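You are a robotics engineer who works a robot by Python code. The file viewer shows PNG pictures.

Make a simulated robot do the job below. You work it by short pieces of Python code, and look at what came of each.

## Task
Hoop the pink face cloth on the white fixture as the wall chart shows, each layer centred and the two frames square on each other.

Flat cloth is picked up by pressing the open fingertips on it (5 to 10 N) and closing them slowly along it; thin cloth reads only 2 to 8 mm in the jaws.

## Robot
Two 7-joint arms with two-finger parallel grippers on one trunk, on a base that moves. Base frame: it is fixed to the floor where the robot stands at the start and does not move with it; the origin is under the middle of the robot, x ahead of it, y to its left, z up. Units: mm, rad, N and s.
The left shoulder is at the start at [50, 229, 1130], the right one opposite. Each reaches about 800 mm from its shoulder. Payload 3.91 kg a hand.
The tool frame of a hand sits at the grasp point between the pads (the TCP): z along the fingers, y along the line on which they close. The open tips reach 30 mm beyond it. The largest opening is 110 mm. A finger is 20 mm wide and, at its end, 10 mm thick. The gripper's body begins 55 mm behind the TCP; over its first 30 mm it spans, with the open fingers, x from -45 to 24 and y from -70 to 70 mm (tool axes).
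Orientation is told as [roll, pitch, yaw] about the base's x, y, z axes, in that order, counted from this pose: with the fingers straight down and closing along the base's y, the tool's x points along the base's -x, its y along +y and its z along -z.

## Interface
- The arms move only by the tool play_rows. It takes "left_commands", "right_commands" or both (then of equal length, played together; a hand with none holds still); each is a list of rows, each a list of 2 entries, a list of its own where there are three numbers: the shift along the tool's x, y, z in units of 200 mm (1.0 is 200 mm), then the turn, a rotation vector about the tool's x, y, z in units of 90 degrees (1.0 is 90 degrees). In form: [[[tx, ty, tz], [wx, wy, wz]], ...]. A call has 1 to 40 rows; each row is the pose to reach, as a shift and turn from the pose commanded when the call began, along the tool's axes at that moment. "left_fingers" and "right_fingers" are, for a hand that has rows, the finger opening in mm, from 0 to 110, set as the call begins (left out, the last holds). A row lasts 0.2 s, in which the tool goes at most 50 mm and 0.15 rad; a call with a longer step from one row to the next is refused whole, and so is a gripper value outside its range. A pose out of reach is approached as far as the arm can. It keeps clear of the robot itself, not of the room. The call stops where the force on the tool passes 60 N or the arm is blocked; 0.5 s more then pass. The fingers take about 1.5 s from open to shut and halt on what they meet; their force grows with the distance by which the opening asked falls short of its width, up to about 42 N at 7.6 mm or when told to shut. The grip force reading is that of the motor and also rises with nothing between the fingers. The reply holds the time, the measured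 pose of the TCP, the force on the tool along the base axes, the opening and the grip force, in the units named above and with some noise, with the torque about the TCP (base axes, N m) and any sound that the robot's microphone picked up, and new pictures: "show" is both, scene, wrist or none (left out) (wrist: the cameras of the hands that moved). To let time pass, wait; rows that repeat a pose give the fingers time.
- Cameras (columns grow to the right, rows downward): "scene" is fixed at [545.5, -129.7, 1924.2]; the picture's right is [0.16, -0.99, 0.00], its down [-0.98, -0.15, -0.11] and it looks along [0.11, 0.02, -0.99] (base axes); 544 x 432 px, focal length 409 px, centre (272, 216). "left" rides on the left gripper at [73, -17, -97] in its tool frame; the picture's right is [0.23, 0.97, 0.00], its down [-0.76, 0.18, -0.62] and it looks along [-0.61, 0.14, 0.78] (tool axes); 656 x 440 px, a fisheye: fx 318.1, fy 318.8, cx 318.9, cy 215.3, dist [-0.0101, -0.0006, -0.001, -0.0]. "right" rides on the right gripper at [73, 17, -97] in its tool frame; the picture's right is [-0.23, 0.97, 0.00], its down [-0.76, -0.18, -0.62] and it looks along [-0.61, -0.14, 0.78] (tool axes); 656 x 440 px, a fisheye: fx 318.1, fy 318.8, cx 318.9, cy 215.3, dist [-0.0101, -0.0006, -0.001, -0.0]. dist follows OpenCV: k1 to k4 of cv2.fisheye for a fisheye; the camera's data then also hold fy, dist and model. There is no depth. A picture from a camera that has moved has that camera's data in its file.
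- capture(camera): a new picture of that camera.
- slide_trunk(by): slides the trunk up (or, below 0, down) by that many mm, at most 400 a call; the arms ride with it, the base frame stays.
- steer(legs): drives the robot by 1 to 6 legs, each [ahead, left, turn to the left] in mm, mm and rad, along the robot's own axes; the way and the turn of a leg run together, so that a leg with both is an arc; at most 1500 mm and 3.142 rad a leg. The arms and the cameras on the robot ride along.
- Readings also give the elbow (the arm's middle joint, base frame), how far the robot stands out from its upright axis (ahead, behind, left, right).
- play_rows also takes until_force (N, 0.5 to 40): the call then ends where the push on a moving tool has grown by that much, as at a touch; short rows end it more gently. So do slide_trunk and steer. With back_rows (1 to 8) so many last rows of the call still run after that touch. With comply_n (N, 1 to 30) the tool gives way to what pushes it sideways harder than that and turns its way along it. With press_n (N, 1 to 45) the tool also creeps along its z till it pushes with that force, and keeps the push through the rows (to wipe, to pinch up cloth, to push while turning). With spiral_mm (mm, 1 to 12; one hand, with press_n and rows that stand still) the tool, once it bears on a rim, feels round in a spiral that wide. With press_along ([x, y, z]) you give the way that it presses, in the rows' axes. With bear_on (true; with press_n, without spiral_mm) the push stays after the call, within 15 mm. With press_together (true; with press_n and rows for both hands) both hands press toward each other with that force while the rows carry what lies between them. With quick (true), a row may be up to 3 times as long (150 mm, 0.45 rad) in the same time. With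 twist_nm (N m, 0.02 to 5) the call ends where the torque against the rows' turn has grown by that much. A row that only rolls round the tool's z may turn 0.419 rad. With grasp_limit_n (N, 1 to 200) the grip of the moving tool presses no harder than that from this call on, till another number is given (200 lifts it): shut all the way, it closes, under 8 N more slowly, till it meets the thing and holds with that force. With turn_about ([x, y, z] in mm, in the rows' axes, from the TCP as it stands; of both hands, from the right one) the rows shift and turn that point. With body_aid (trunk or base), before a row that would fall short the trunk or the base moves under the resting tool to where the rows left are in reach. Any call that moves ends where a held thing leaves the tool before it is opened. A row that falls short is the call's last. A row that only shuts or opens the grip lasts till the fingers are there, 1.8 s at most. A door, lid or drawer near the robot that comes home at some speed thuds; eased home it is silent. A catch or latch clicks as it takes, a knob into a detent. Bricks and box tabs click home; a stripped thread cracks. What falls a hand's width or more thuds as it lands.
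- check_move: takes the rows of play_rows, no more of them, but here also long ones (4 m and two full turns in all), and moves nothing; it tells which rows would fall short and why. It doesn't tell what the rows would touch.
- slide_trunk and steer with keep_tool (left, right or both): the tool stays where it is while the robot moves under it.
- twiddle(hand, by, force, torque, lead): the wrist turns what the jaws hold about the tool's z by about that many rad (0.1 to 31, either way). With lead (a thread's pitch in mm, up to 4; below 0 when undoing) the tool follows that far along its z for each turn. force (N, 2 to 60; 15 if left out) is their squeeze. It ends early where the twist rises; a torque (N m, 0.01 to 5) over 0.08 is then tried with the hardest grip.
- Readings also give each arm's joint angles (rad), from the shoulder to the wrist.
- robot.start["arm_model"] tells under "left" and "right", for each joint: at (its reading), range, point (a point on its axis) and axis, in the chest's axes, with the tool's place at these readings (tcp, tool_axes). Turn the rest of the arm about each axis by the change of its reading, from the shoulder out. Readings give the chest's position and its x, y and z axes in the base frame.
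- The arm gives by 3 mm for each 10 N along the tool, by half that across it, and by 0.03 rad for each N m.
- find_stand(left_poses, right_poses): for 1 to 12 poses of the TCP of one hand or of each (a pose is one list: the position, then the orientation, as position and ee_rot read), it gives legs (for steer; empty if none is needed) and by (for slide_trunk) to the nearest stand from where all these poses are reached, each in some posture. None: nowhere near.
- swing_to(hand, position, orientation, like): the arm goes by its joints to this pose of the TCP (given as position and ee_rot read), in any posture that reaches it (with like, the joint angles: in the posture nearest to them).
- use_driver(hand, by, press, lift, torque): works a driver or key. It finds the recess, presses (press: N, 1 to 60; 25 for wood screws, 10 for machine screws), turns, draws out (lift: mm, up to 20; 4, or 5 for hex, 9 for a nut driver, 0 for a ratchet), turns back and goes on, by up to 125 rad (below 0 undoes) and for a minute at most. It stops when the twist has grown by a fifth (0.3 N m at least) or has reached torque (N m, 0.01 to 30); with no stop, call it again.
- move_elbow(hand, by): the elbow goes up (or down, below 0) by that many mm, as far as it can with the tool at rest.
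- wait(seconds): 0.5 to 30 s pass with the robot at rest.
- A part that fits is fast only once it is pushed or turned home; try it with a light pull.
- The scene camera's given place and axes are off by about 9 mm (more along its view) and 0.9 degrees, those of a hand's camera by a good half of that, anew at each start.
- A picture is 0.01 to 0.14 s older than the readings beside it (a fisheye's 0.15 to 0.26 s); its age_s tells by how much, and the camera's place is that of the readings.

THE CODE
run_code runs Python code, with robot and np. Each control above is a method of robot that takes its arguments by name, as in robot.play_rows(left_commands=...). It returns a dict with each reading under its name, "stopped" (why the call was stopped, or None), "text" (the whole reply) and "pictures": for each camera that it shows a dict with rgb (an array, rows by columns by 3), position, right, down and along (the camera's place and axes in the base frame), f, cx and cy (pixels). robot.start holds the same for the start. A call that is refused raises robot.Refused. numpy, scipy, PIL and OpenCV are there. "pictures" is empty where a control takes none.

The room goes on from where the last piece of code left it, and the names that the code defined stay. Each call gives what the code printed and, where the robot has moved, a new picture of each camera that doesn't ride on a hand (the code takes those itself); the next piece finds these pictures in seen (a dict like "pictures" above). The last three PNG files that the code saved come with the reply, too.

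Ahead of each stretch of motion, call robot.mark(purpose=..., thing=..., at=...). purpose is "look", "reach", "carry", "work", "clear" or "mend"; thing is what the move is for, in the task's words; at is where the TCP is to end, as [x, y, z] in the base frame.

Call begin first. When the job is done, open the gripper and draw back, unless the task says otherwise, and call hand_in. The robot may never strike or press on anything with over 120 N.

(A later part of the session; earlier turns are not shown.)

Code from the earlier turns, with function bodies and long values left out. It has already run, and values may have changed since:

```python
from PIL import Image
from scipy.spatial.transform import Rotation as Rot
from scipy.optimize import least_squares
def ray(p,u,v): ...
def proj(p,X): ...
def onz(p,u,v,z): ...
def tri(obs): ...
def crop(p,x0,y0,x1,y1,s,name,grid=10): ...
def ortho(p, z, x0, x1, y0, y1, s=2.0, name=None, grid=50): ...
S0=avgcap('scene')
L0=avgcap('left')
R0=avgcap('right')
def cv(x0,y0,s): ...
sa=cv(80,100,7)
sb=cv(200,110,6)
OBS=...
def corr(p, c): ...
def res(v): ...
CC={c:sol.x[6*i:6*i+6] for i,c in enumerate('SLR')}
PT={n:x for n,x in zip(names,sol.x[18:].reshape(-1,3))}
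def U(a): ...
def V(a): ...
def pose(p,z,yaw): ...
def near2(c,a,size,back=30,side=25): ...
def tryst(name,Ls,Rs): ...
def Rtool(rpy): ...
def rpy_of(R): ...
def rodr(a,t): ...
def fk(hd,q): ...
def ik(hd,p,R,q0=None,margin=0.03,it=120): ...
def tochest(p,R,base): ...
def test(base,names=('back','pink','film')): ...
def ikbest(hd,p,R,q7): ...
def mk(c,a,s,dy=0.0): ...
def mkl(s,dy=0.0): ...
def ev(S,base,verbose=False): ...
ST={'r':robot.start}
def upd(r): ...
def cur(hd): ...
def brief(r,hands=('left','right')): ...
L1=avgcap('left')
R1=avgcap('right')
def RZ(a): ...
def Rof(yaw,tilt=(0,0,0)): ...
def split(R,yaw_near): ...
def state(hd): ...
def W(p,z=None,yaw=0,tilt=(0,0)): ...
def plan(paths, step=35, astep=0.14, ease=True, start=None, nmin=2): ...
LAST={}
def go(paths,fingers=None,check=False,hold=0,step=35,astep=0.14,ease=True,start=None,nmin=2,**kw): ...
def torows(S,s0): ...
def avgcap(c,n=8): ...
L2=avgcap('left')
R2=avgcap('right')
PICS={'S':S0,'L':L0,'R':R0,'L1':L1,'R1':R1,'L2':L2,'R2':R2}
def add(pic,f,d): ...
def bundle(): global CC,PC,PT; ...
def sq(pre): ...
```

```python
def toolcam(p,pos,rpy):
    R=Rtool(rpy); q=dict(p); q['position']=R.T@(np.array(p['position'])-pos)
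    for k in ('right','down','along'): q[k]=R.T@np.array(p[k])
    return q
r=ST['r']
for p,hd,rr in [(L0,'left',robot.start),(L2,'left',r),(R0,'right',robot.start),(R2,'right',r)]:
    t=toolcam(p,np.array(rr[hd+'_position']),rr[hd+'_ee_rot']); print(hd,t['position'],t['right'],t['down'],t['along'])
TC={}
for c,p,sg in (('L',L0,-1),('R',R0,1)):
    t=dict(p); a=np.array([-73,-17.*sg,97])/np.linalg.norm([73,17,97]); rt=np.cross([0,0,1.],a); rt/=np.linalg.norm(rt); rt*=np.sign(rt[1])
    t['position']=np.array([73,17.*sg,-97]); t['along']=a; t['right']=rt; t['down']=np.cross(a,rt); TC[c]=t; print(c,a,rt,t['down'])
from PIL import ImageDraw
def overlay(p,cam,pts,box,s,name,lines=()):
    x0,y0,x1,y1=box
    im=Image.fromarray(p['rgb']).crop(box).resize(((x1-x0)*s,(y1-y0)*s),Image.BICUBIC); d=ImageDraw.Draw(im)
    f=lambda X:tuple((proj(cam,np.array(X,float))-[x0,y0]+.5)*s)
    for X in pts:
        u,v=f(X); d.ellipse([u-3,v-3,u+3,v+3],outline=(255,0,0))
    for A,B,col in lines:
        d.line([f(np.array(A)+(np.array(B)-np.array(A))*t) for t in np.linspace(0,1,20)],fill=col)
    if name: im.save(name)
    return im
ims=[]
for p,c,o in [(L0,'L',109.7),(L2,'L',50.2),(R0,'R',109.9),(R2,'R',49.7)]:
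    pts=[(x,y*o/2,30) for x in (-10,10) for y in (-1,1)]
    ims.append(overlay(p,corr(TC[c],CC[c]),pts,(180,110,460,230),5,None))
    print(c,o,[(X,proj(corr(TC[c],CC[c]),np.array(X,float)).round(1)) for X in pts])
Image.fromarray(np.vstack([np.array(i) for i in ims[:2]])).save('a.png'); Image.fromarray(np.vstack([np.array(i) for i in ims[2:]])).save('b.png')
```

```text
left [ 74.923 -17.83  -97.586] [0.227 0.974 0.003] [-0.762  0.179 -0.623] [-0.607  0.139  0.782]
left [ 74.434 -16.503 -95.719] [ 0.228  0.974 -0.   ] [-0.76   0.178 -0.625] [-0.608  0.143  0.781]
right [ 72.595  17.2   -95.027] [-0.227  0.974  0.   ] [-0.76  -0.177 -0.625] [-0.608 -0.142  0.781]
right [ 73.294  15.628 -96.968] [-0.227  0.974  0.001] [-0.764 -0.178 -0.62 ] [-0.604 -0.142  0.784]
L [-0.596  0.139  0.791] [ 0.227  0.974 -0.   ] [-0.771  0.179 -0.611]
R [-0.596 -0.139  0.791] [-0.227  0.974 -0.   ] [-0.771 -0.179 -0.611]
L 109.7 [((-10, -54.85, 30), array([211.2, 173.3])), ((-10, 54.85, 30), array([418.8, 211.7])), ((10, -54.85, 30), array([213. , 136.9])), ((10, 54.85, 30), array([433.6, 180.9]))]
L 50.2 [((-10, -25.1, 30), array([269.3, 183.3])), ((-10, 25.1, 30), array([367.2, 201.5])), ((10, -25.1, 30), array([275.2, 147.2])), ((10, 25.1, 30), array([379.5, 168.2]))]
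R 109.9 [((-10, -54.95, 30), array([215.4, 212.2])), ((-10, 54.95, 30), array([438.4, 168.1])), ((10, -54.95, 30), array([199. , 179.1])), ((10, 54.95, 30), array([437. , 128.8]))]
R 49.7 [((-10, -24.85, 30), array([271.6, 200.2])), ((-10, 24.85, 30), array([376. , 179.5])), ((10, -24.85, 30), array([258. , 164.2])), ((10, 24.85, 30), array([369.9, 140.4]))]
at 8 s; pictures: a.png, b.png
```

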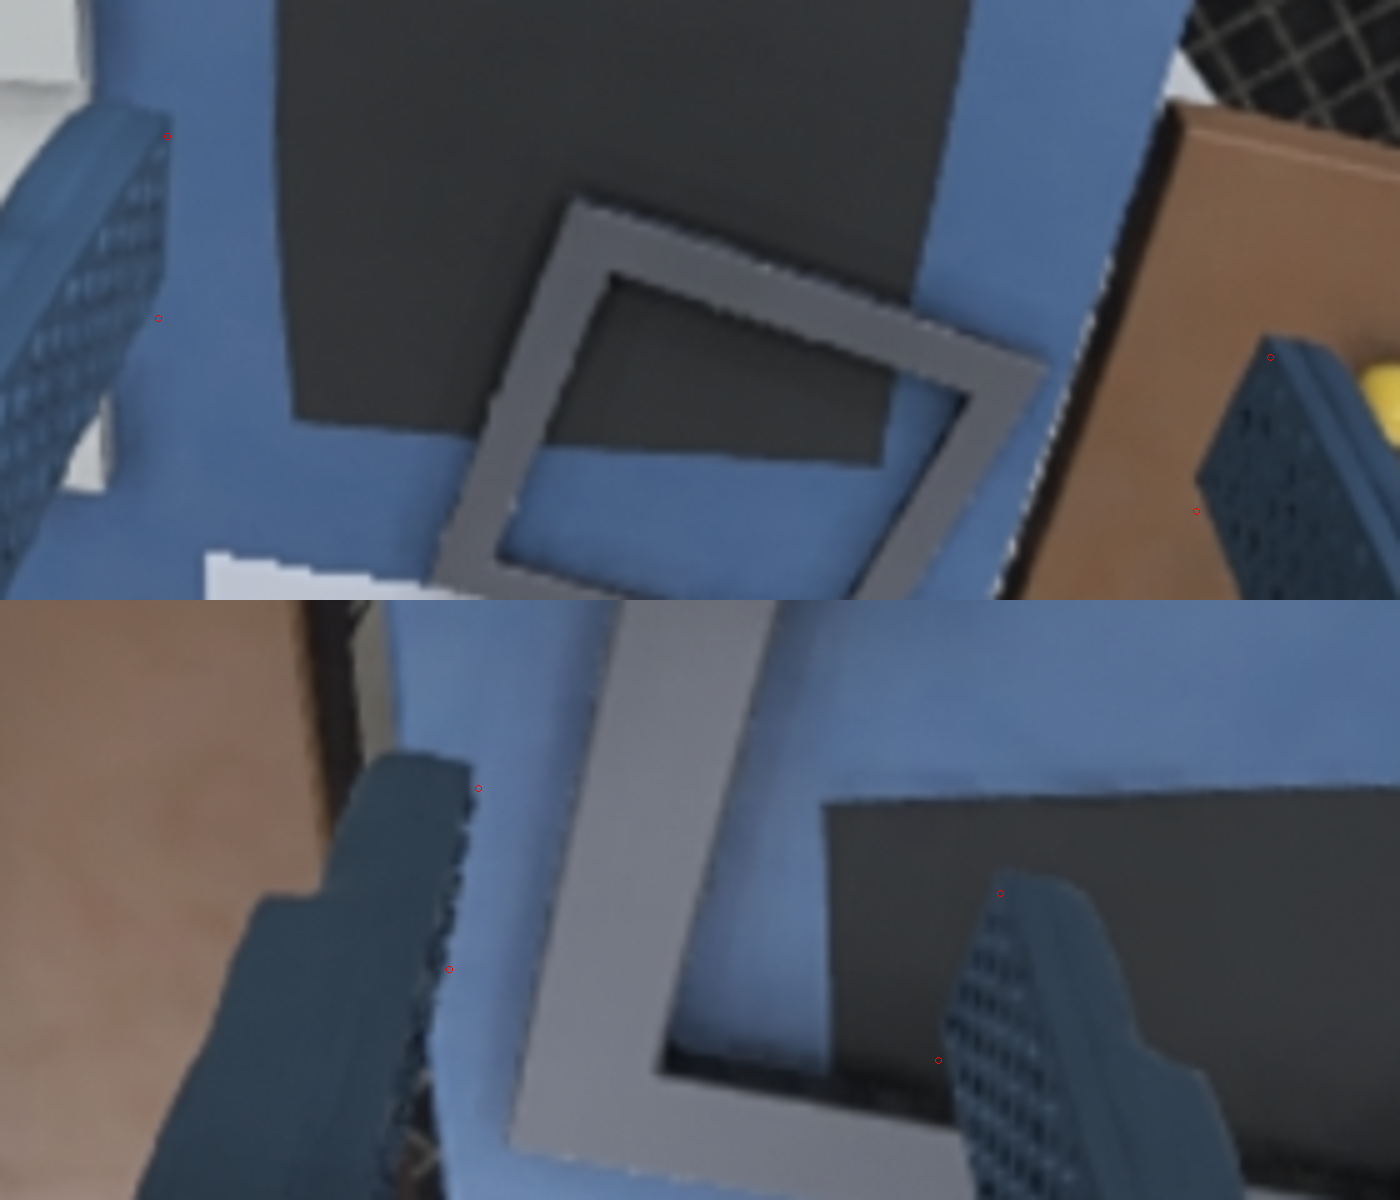

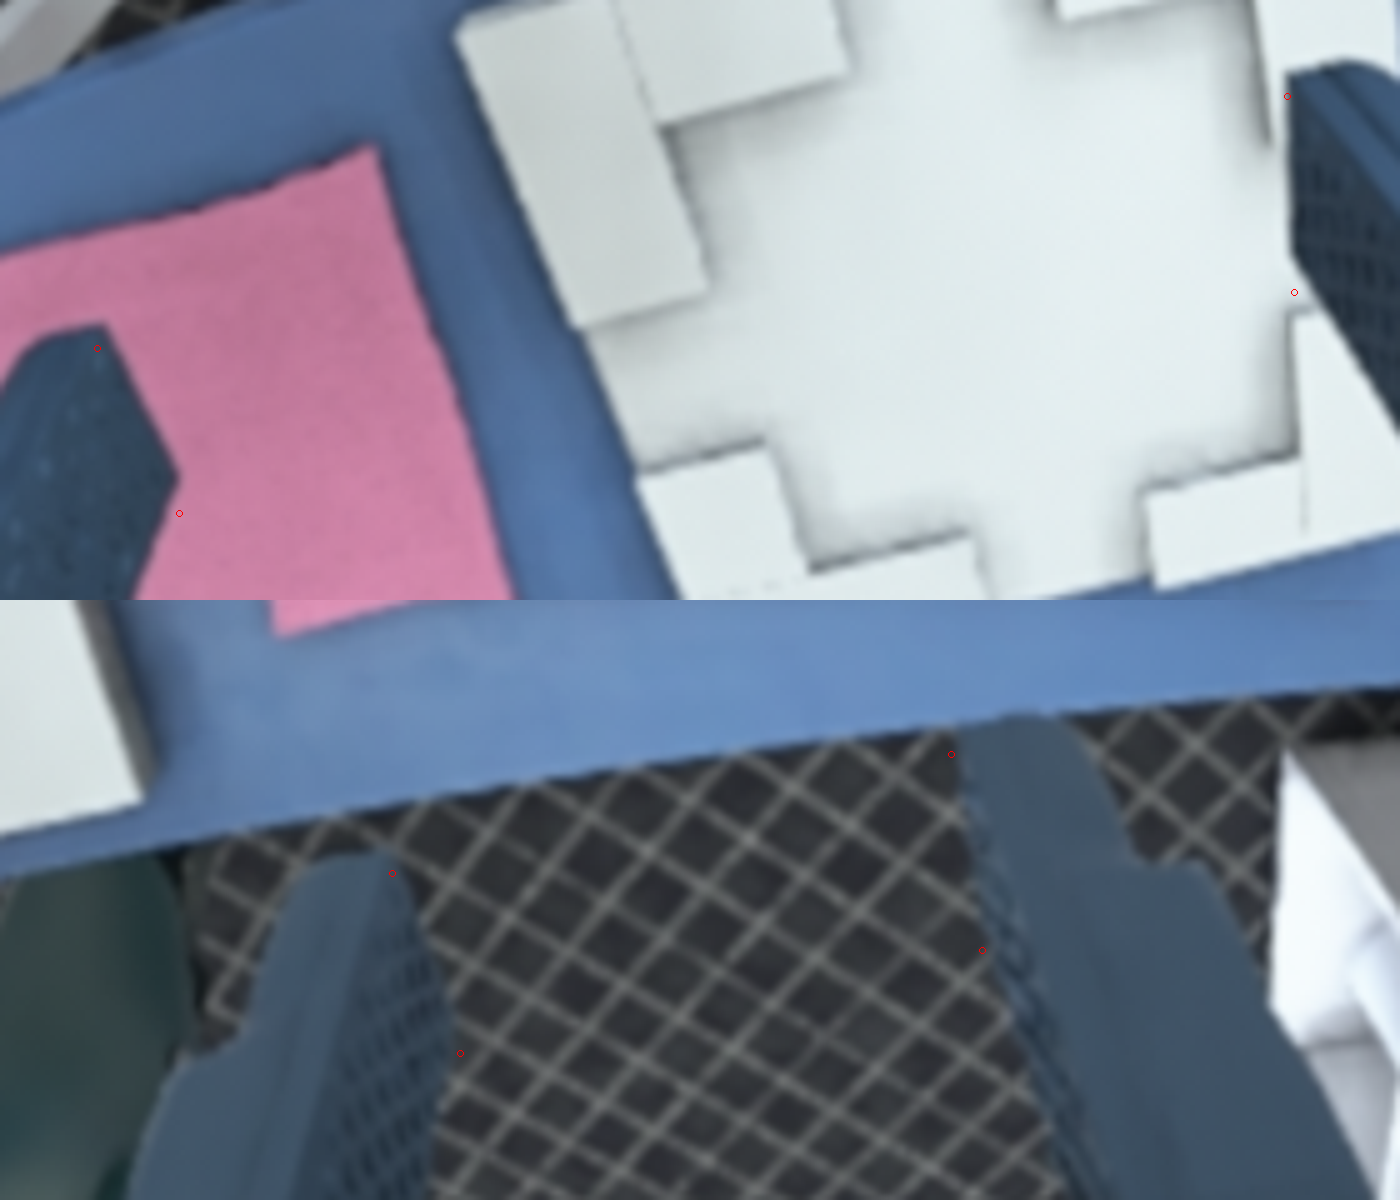

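```python
for c,sg in (('L',-1),('R',1)):
    a=np.array([-0.607,-0.141*sg,0.782]); a/=np.linalg.norm(a); rt=np.cross([0,0,1.],a); rt/=np.linalg.norm(rt); rt*=np.sign(rt[1])
    TC[c].update(along=a,right=rt,down=np.cross(a,rt))
def toolpose(p,c):
    A=np.array([p['right'],p['down'],p['along']]).T; U_,_,Vt=np.linalg.svd(A); A=U_@Vt
    B=np.array([TC[c]['right'],TC[c]['down'],TC[c]['along']]).T; R=A@B.T
    return np.array(p['position'])-R@TC[c]['position'],R
def cur(hd):
    return toolpose(robot.capture(camera=hd)['pictures'][hd],hd[0].upper())
for hd in ('left','right'): print(state(hd),LAST[hd])
G=(sq('g')[0]+sq('gi')[0])/2; ga=np.radians(-8.85); gl=G+V(ga)*74.4; print(gl)
robot.mark(purpose='reach',thing='grey frame',at=[float(gl[0]),float(gl[1]),847])
go({'left':[W(gl,854,np.pi+ga)]},step=20,fingers={'left':44})
print(state('left'))
r=go({'left':[W(gl,841,np.pi+ga)]},step=1.0,ease=False,until_force=2.0)
print(r['text'][:300]); print(state('left'))
L3=avgcap('left'); Image.fromarray(L3['rgb']).resize((1312,880),Image.LANCZOS).save('l.png')
```

```text
[636.256 292.983 905.573   2.992   0.004   0.001] [637.56  296.27  905.      2.991   0.      0.   ]
[ 509.85  -399.752 1047.508   -3.       0.003   -0.   ] [ 510. -400. 1050.   -3.    0.    0.]
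[642.366 296.689 823.31 ]
t 9.5 stopped None
  left [645.0, 299.3, 855.3] [0.004, 0.0, 2.992] F [0.6, 0.0, -0.4] T [0.0, 0.01, -0.03] open 44.2 gf 0.1 q [ 1.48  0.78 -1.94  1.55 -1.62  1.14  0.57] el [424.6, 463.6, 1170.8]
[643.832 298.57  853.497   2.993  -0.001  -0.001]
t 11.2 stopped stopped in row 6 (left hand): the force on the tool changed by as much as was asked; the commanded pose now lies on the row's line, as far along as the tool got
  left [643.2, 297.0, 850.5] [0.004, 0.0, 2.992] F [0.3, 0.4, 0.8] T [0.03, 0.03, 0.0] open 44.2 gf 0.0 q [ 1.47  0.78 -1.94  1.55 -1.63  1.13  0.57] el [424.9, 460.8, 1168.3]
clock: 11.2
left_position: [643.2, 297.0, 850.5]
left_ee_rot: [0.004, 0.0, 2.992]
left_force: [0.3, 0.4, 0.8]
left_wrist_torque: [0.03, 0.03, 0.0]
left_opening: 44.2
left_grasp_force: 0.0
left_joint angles: [1.473, 0.78, -1.941, 1.548, -1.634, 1.129, 0.574]
left_elbow: [424.9, 460.8, 1168.3]
right_p
[640.643 297.741 849.467   2.991  -0.003  -0.001]
at 11 s; pictures: scene, l.png
```

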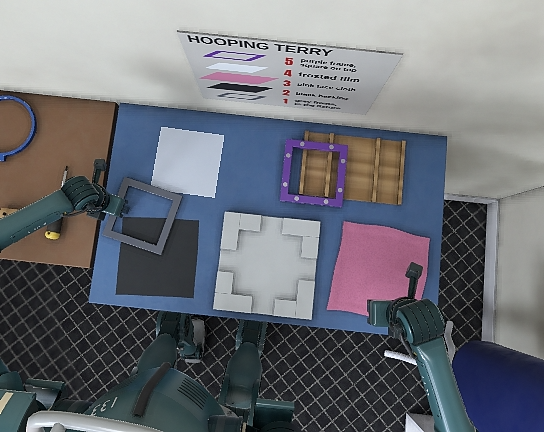

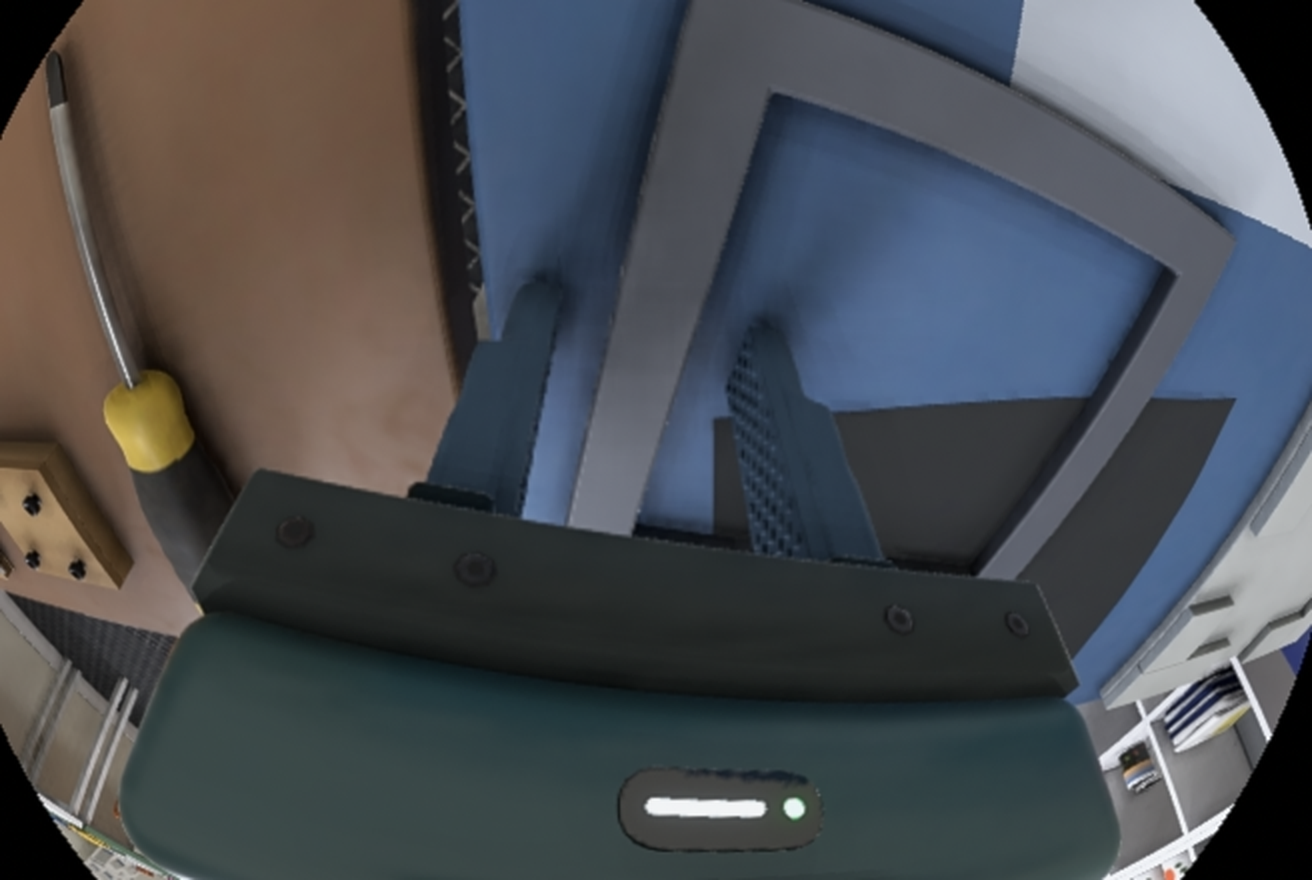

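```python
crop(L3,240,0,656,310,4,'a.png',20)
cam=corr(L3,CC['L'])
for n in ('giFL','giFR','gFR','bFL','bFR'): print(n,(proj(cam,PT[n])-[240,0]+.5)*4)
```

```text
giFL [588.854 168.727]
giFR [1401.784  542.407]
gFR [1517.612  474.665]
bFL [473.36  826.954]
bFR [1517.318  790.954]
at 11 s; pictures: a.png
```

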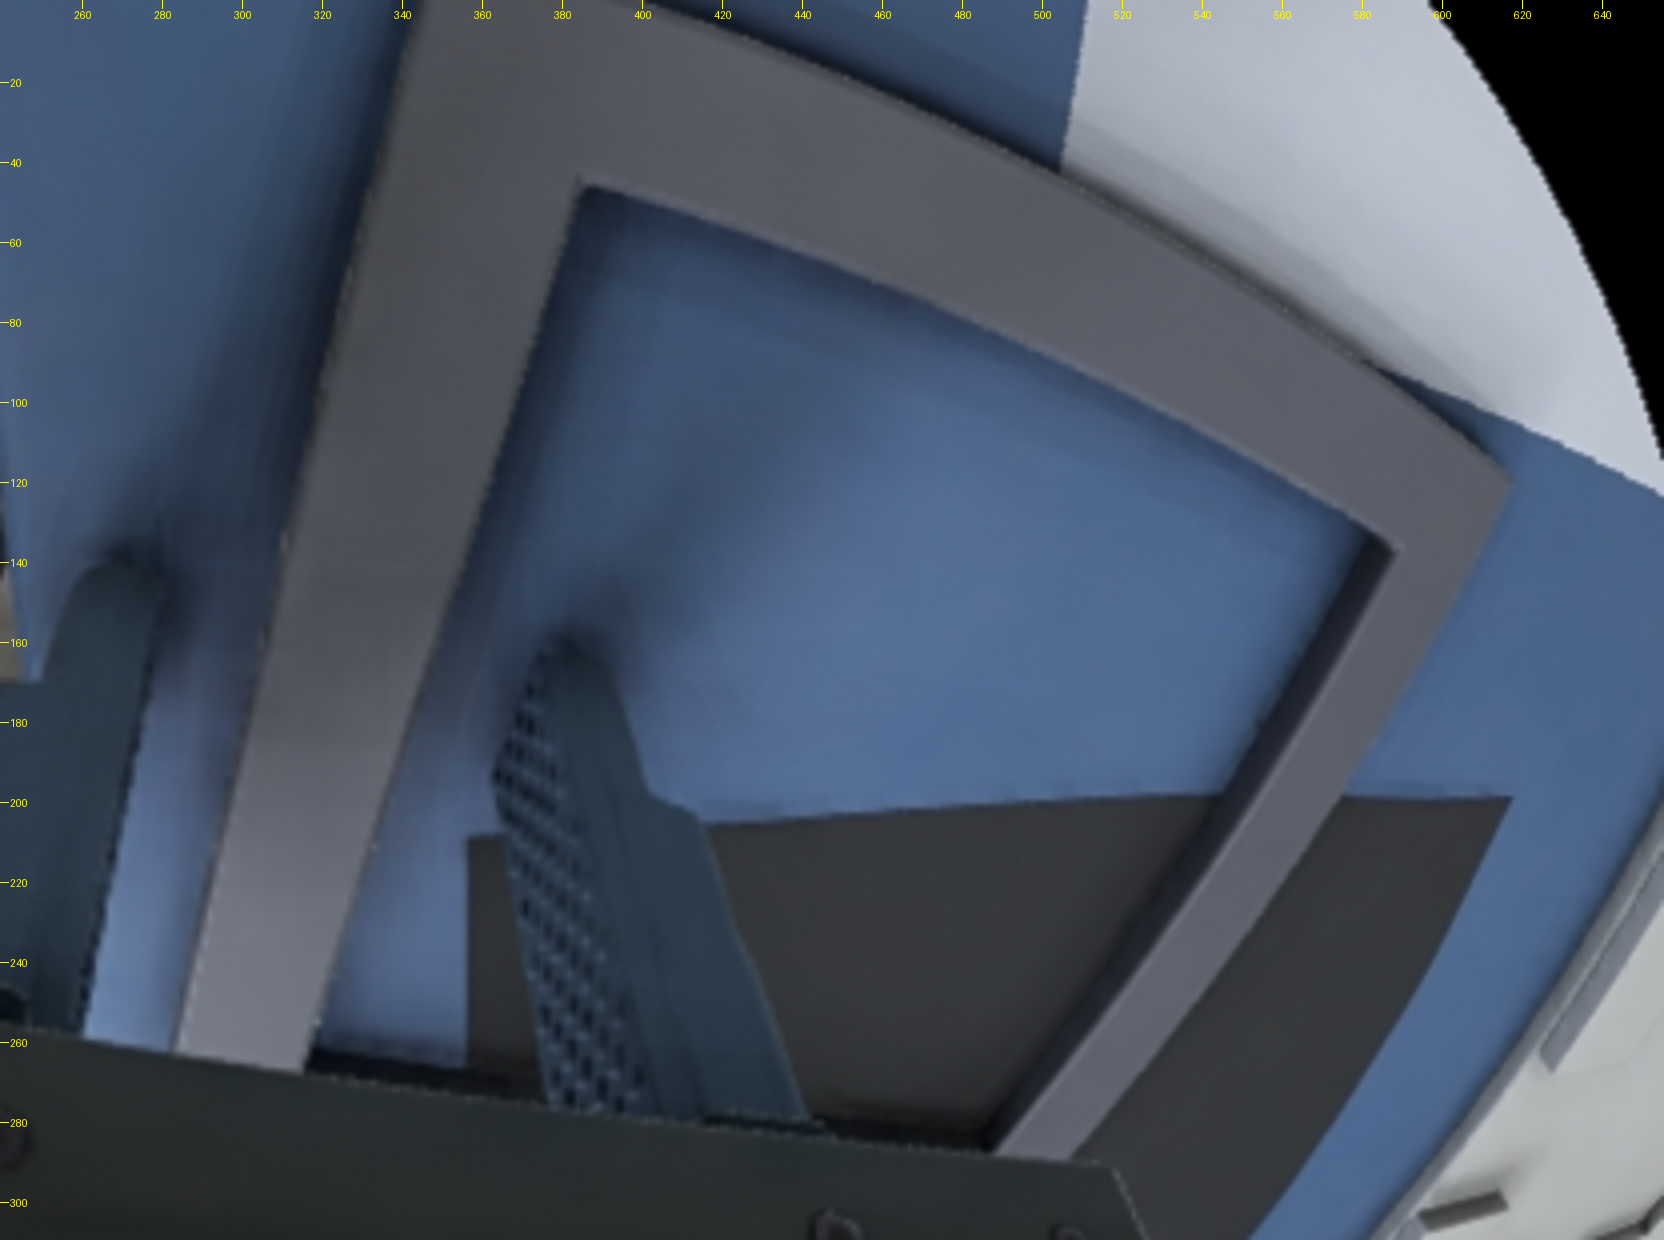

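```python
add('L3',cv(240,0,4),{'giFL':(585,182),'giFR':(1396,552),'gFR':(1515,482),'bFL':(467,838),'bFR':(1513,797)}); PICS['L3']=L3
for dz in (5,6,7,8,9): print(dz,(proj(cam,onz(cam,*OBS['giFR']['L3'],823.5)-[0,0,dz])-[240,0]+.5)*4)
def cur(hd):
    p,R=toolpose(robot.capture(camera=hd)['pictures'][hd],hd[0].upper())
    r=ST['r']; p2=np.array(r[hd+'_position']); R2_=Rtool(r[hd+'_ee_rot'])
    return (p+p2)/2,R@Rot.from_rotvec(Rot.from_matrix(R.T@R2_).as_rotvec()/2).as_matrix()
def rel(d,fingers=None,**kw):
    # d: hand -> list of base-frame shifts from the commanded pose
    a={}
    for hd,ds in d.items():
        s=state(hd); R0=Rof(s[3],(s[4],s[5],0))
        a[hd+'_commands']=[[[float(v) for v in R0.T@np.array(x[:3],float)/200],[float(v) for v in R0.T@np.array(x[3:6] if len(x)>3 else [0,0,0.])/(np.pi/2)]] for x in ds]
    for hd,f in (fingers or {}).items(): a[hd+'_fingers']=f
    r=upd(robot.play_rows(**a,**kw)); brief(r,list(d)); return r
r=rel({'left':[(0,0,-0.8*i) for i in range(1,9)]},until_force=3.5); print(state('left'))
```

```text
5 [1375.849  536.126]
6 [1371.875  533.032]
7 [1367.921  529.965]
8 [1363.985  526.923]
9 [1360.068  523.908]
t 12.4 stopped stopped in row 3 (left hand): the force on the tool changed by as much as was asked; the commanded pose now lies on the row's line, as far along as the tool got
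  left [641.8, 298.2, 850.8] [0.002, 0.002, 2.992] F [1.0, -0.3, 0.5] T [0.0, 0.03, 0.03] open 44.2 gf 0.1 q [ 1.47  0.78 -1.94  1.55 -1.64  1.13  0.58] el [427.5, 464.1, 1170.5]
[640.914 298.068 850.492   2.992  -0.003  -0.001]
at 12 s; pictures: scene
```

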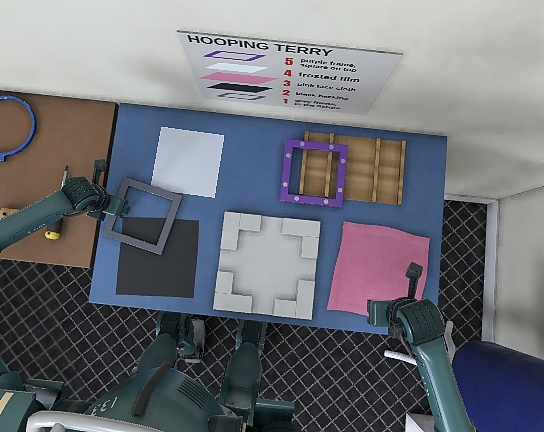

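```python
robot.mark(purpose='reach',thing='grey frame',at=[641.5,298,851])
r=rel({'left':[(0,0,0.5)]*5},fingers={'left':0})
L4=avgcap('left')
robot.mark(purpose='carry',thing='grey frame',at=[641.5,298,890])
r=rel({'left':[(0,0,z) for z in (3,9,18,28,36,40)]})
L5=avgcap('left'); S5=avgcap('scene')
Image.fromarray(L4['rgb']).resize((1312,880),Image.LANCZOS).save('a.png'); Image.fromarray(L5['rgb']).resize((1312,880),Image.LANCZOS).save('b.png')
```

```text
t 13.9 stopped None
  left [641.8, 298.4, 850.7] [0.001, 0.001, 2.988] F [0.0, 0.7, 0.3] T [0.03, 0.01, 0.0] open 19.6 gf 42.1 q [ 1.47  0.78 -1.94  1.55 -1.64  1.13  0.58] el [427.5, 464.1, 1170.5]
  left_mean force [-0.04, 0.27, -0.04]
  right_mean force [-0.11, 0.18, -0.03]
t 15.6 stopped None
  left [641.3, 300.3, 889.8] [0.003, 0.006, 2.99] F [-0.8, 0.1, -3.1] T [0.16, -0.04, -0.01] open 19.6 gf 42.4 q [ 1.54  0.82 -1.91  1.61 -1.61  1.21  0.58] el [419.1, 474.9, 1187.2]
at 16 s; pictures: scene, a.png, b.png
```

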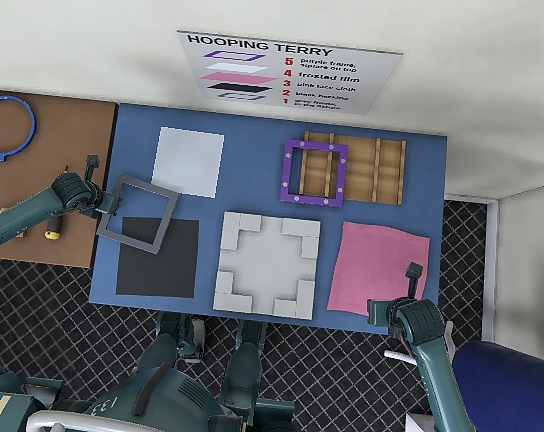

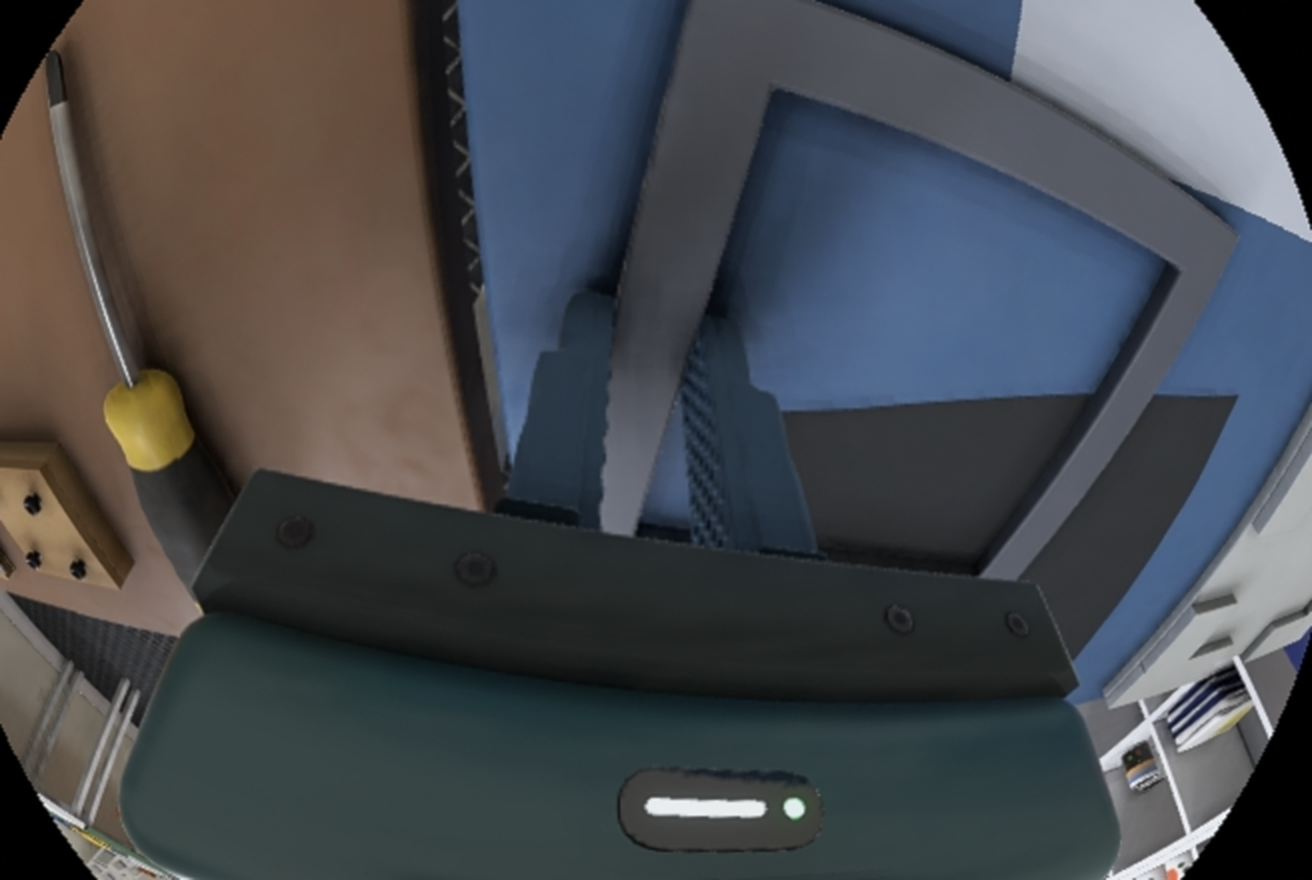

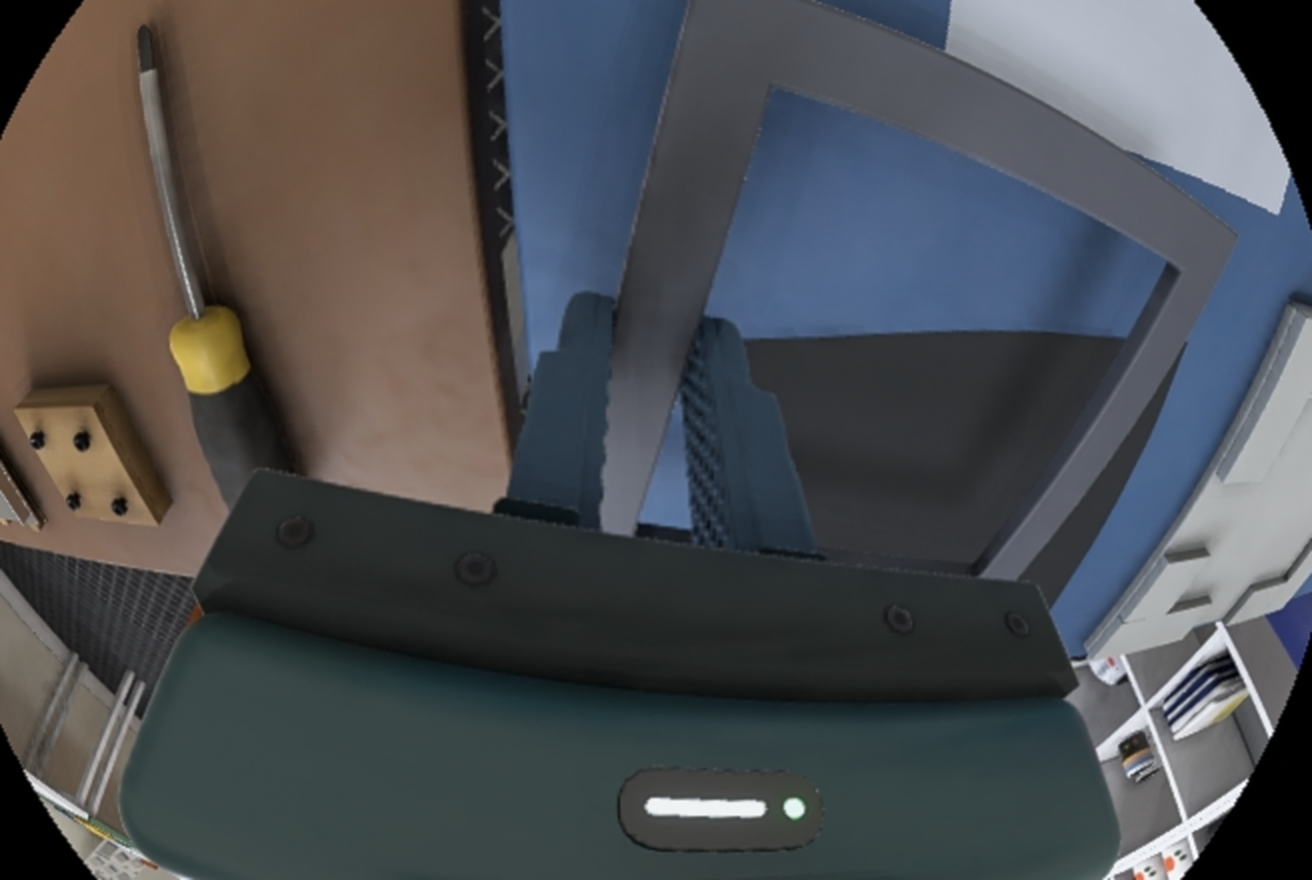

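```python
ZT=819.8; bundle()
for p_ in ('g','gi','x','xi','b','p'): print(p_,sq(p_))
G=(sq('g')[0]+sq('gi')[0])/2; ga=np.radians((sq('g')[1]+sq('gi')[1])/2)
FX=(sq('x')[0]+sq('xi')[0])/2; TH=np.radians((sq('x')[1]*2+sq('xi')[1])/3)
tp=np.array([641.3,298.1,850.7]); ty=2.991
off=RZ(-ga)@(tp-G); dyaw=ty-ga; print(off,dyaw)
tgt=FX+RZ(TH)@off; print(tgt)
path={'left':[W((tp+tgt)/2,900,(ty+TH+dyaw)/2),W(tgt,873,TH+dyaw)]}
r=go(path,check=True)
if 'short' not in r['text']:
    robot.mark(purpose='carry',thing='grey frame',at=[float(tgt[0]),float(tgt[1]),873])
    go(path,step=30)
    L6=avgcap('left'); R6=avgcap('right'); S6=avgcap('scene'); print(state('left'))
    crop(L6,240,0,656,310,4,'a.png',20); crop(R6,0,0,250,200,6,'b.png'); crop(S6,200,195,335,330,9,'c.png')
```

```text
cost 98.16203855057107 449
[[ 15.847  -3.864  -1.365  12.216   0.696 -14.289]
 [ -1.464   2.539  -8.524  -1.315  -5.452   7.008]
 [ -1.458   2.763   3.253  -3.548  12.288   5.155]]
S [ 0. -0. -0.  0.  0. -0.] rms 0.26
L [-0.  -0.   0.3 -0.2 -0.3 -0. ] rms 0.26
R [ 0.2 -0.1  0.  -0.6  0.3  0.1] rms 0.22
L1 [-0.   0.1 -0.7  0.3 -1.   0.4] rms 0.42
R1 [-0.1  0.1  0.1  0.8  1.1 -0.2] rms 0.24
L2 [-0.2  0.6  0.3 -0.6  0.2 -0.1] rms 0.61
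R2 [-0.1  0.1 -0.1 -0.3 -1.   0.4] rms 0.15
L3 [ 0.2 -0.6 -0.2  0.4  0.8  0.1] rms 0.11
{'bNL': [411.4, 252.3, 819.8], 'bNR': [437.3, 45.3, 819.9], 'bFR': [643.3, 70.9, 820.0], 'bFL': [618.0, 277.8, 820.3], 'gFL': [726.7, 293.4, 827.2], 'gFR': [700.9, 127.2, 827.3], 'gNR': [534.3, 152.7, 826.9], 'gNL': [560.6, 318.8, 826.8], 'giFL': [704.3, 277.7, 826.9], 'giFR': [684.0, 149.7, 827.3], 'giNR': [557.1, 169.3, 827.8], 'giNL': [576.7, 297.5, 827.4], 'fNR': [711.4, 39.8, 819.9], 'tNL': [379.5, 318.2, 819.9], 'tNR': [440.7, -602.4, 819.8], 'tFR': [994.1, -565.9, 819.5], 'xFL': [678.6, 5.6, 834.5], 'xFR': [695.4, -254.1, 834.8], 'xNR': [437.6, -271.4, 834.8], 'xNL': [420.1, -12.4, 834.8], 'xiFL': [637.8, -41.5, 834.8], 'xiFR': [648.3, -213.1, 834.9], 'xiNR': [477.6, -224.2, 835.0], 'xiNL': [466.7, -52.7, 834.8], 'pFL': [708.9, -314.7, 826.8], 'pFR': [701.6, -553.2, 825.3], 'pNR': [461.9, -545.0, 825.6], 'pNL': [467.7, -306.6, 824.4], 'uNR': [744.4, -303.4, 834.2], 'uNL': [733.7, -137.1, 831.5], 'mNL': [744.5, -180.0, 837.2], 'mNR': [749.9, -259.0, 837.1], 'mRN': [788.2, -292.1, 837.5], 'fFR': [891.9, 47.3, 819.6], 'fFL': [884.9, 226.5, 819.8], 'mLN': [778.4, -143.3, 837.4], 'mRF': [871.3, -288.7, 837.7], 'mLF': [860.9, -138.3, 837.7], 'mFR': [905.1, -251.9, 837.7], 'mFL': [899.7, -171.2, 837.7]}
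g (array([630.6 , 223.02, 827.06]), np.float64(-8.79), np.float64(168.2))
gi (array([630.54, 223.54, 827.34]), np.float64(-8.82), np.float64(129.2))
x (array([ 557.93, -133.08,  834.73]), np.float64(3.85), np.float64(259.4))
xi (array([ 557.61, -132.88,  834.88]), np.float64(3.66), np.float64(171.5))
b (array([527.48, 161.59, 820.02]), np.float64(7.06), np.float64(208.2))
p (array([ 585.04, -429.87,  825.52]), np.float64(-1.77), np.float64(239.6))
[-0.849 75.581 23.5  ] 3.144676240638101
[551.931 -57.62  858.305]
12 rows: every row is in reach
t 18.7 stopped None
  left [552.0, -58.7, 871.7] [-0.003, -0.005, -3.079] F [0.0, -0.2, -2.8] T [0.22, 0.01, 0.01] open 19.6 gf 42.0 q [ 1.42 -0.06 -1.86  1.48 -1.7   1.29  1.58] el [515.8, 227.8, 1147.1]
[550.931 -57.998 871.313   3.205   0.003   0.005]
at 19 s; pictures: scene, a.png, b.png, c.png
```

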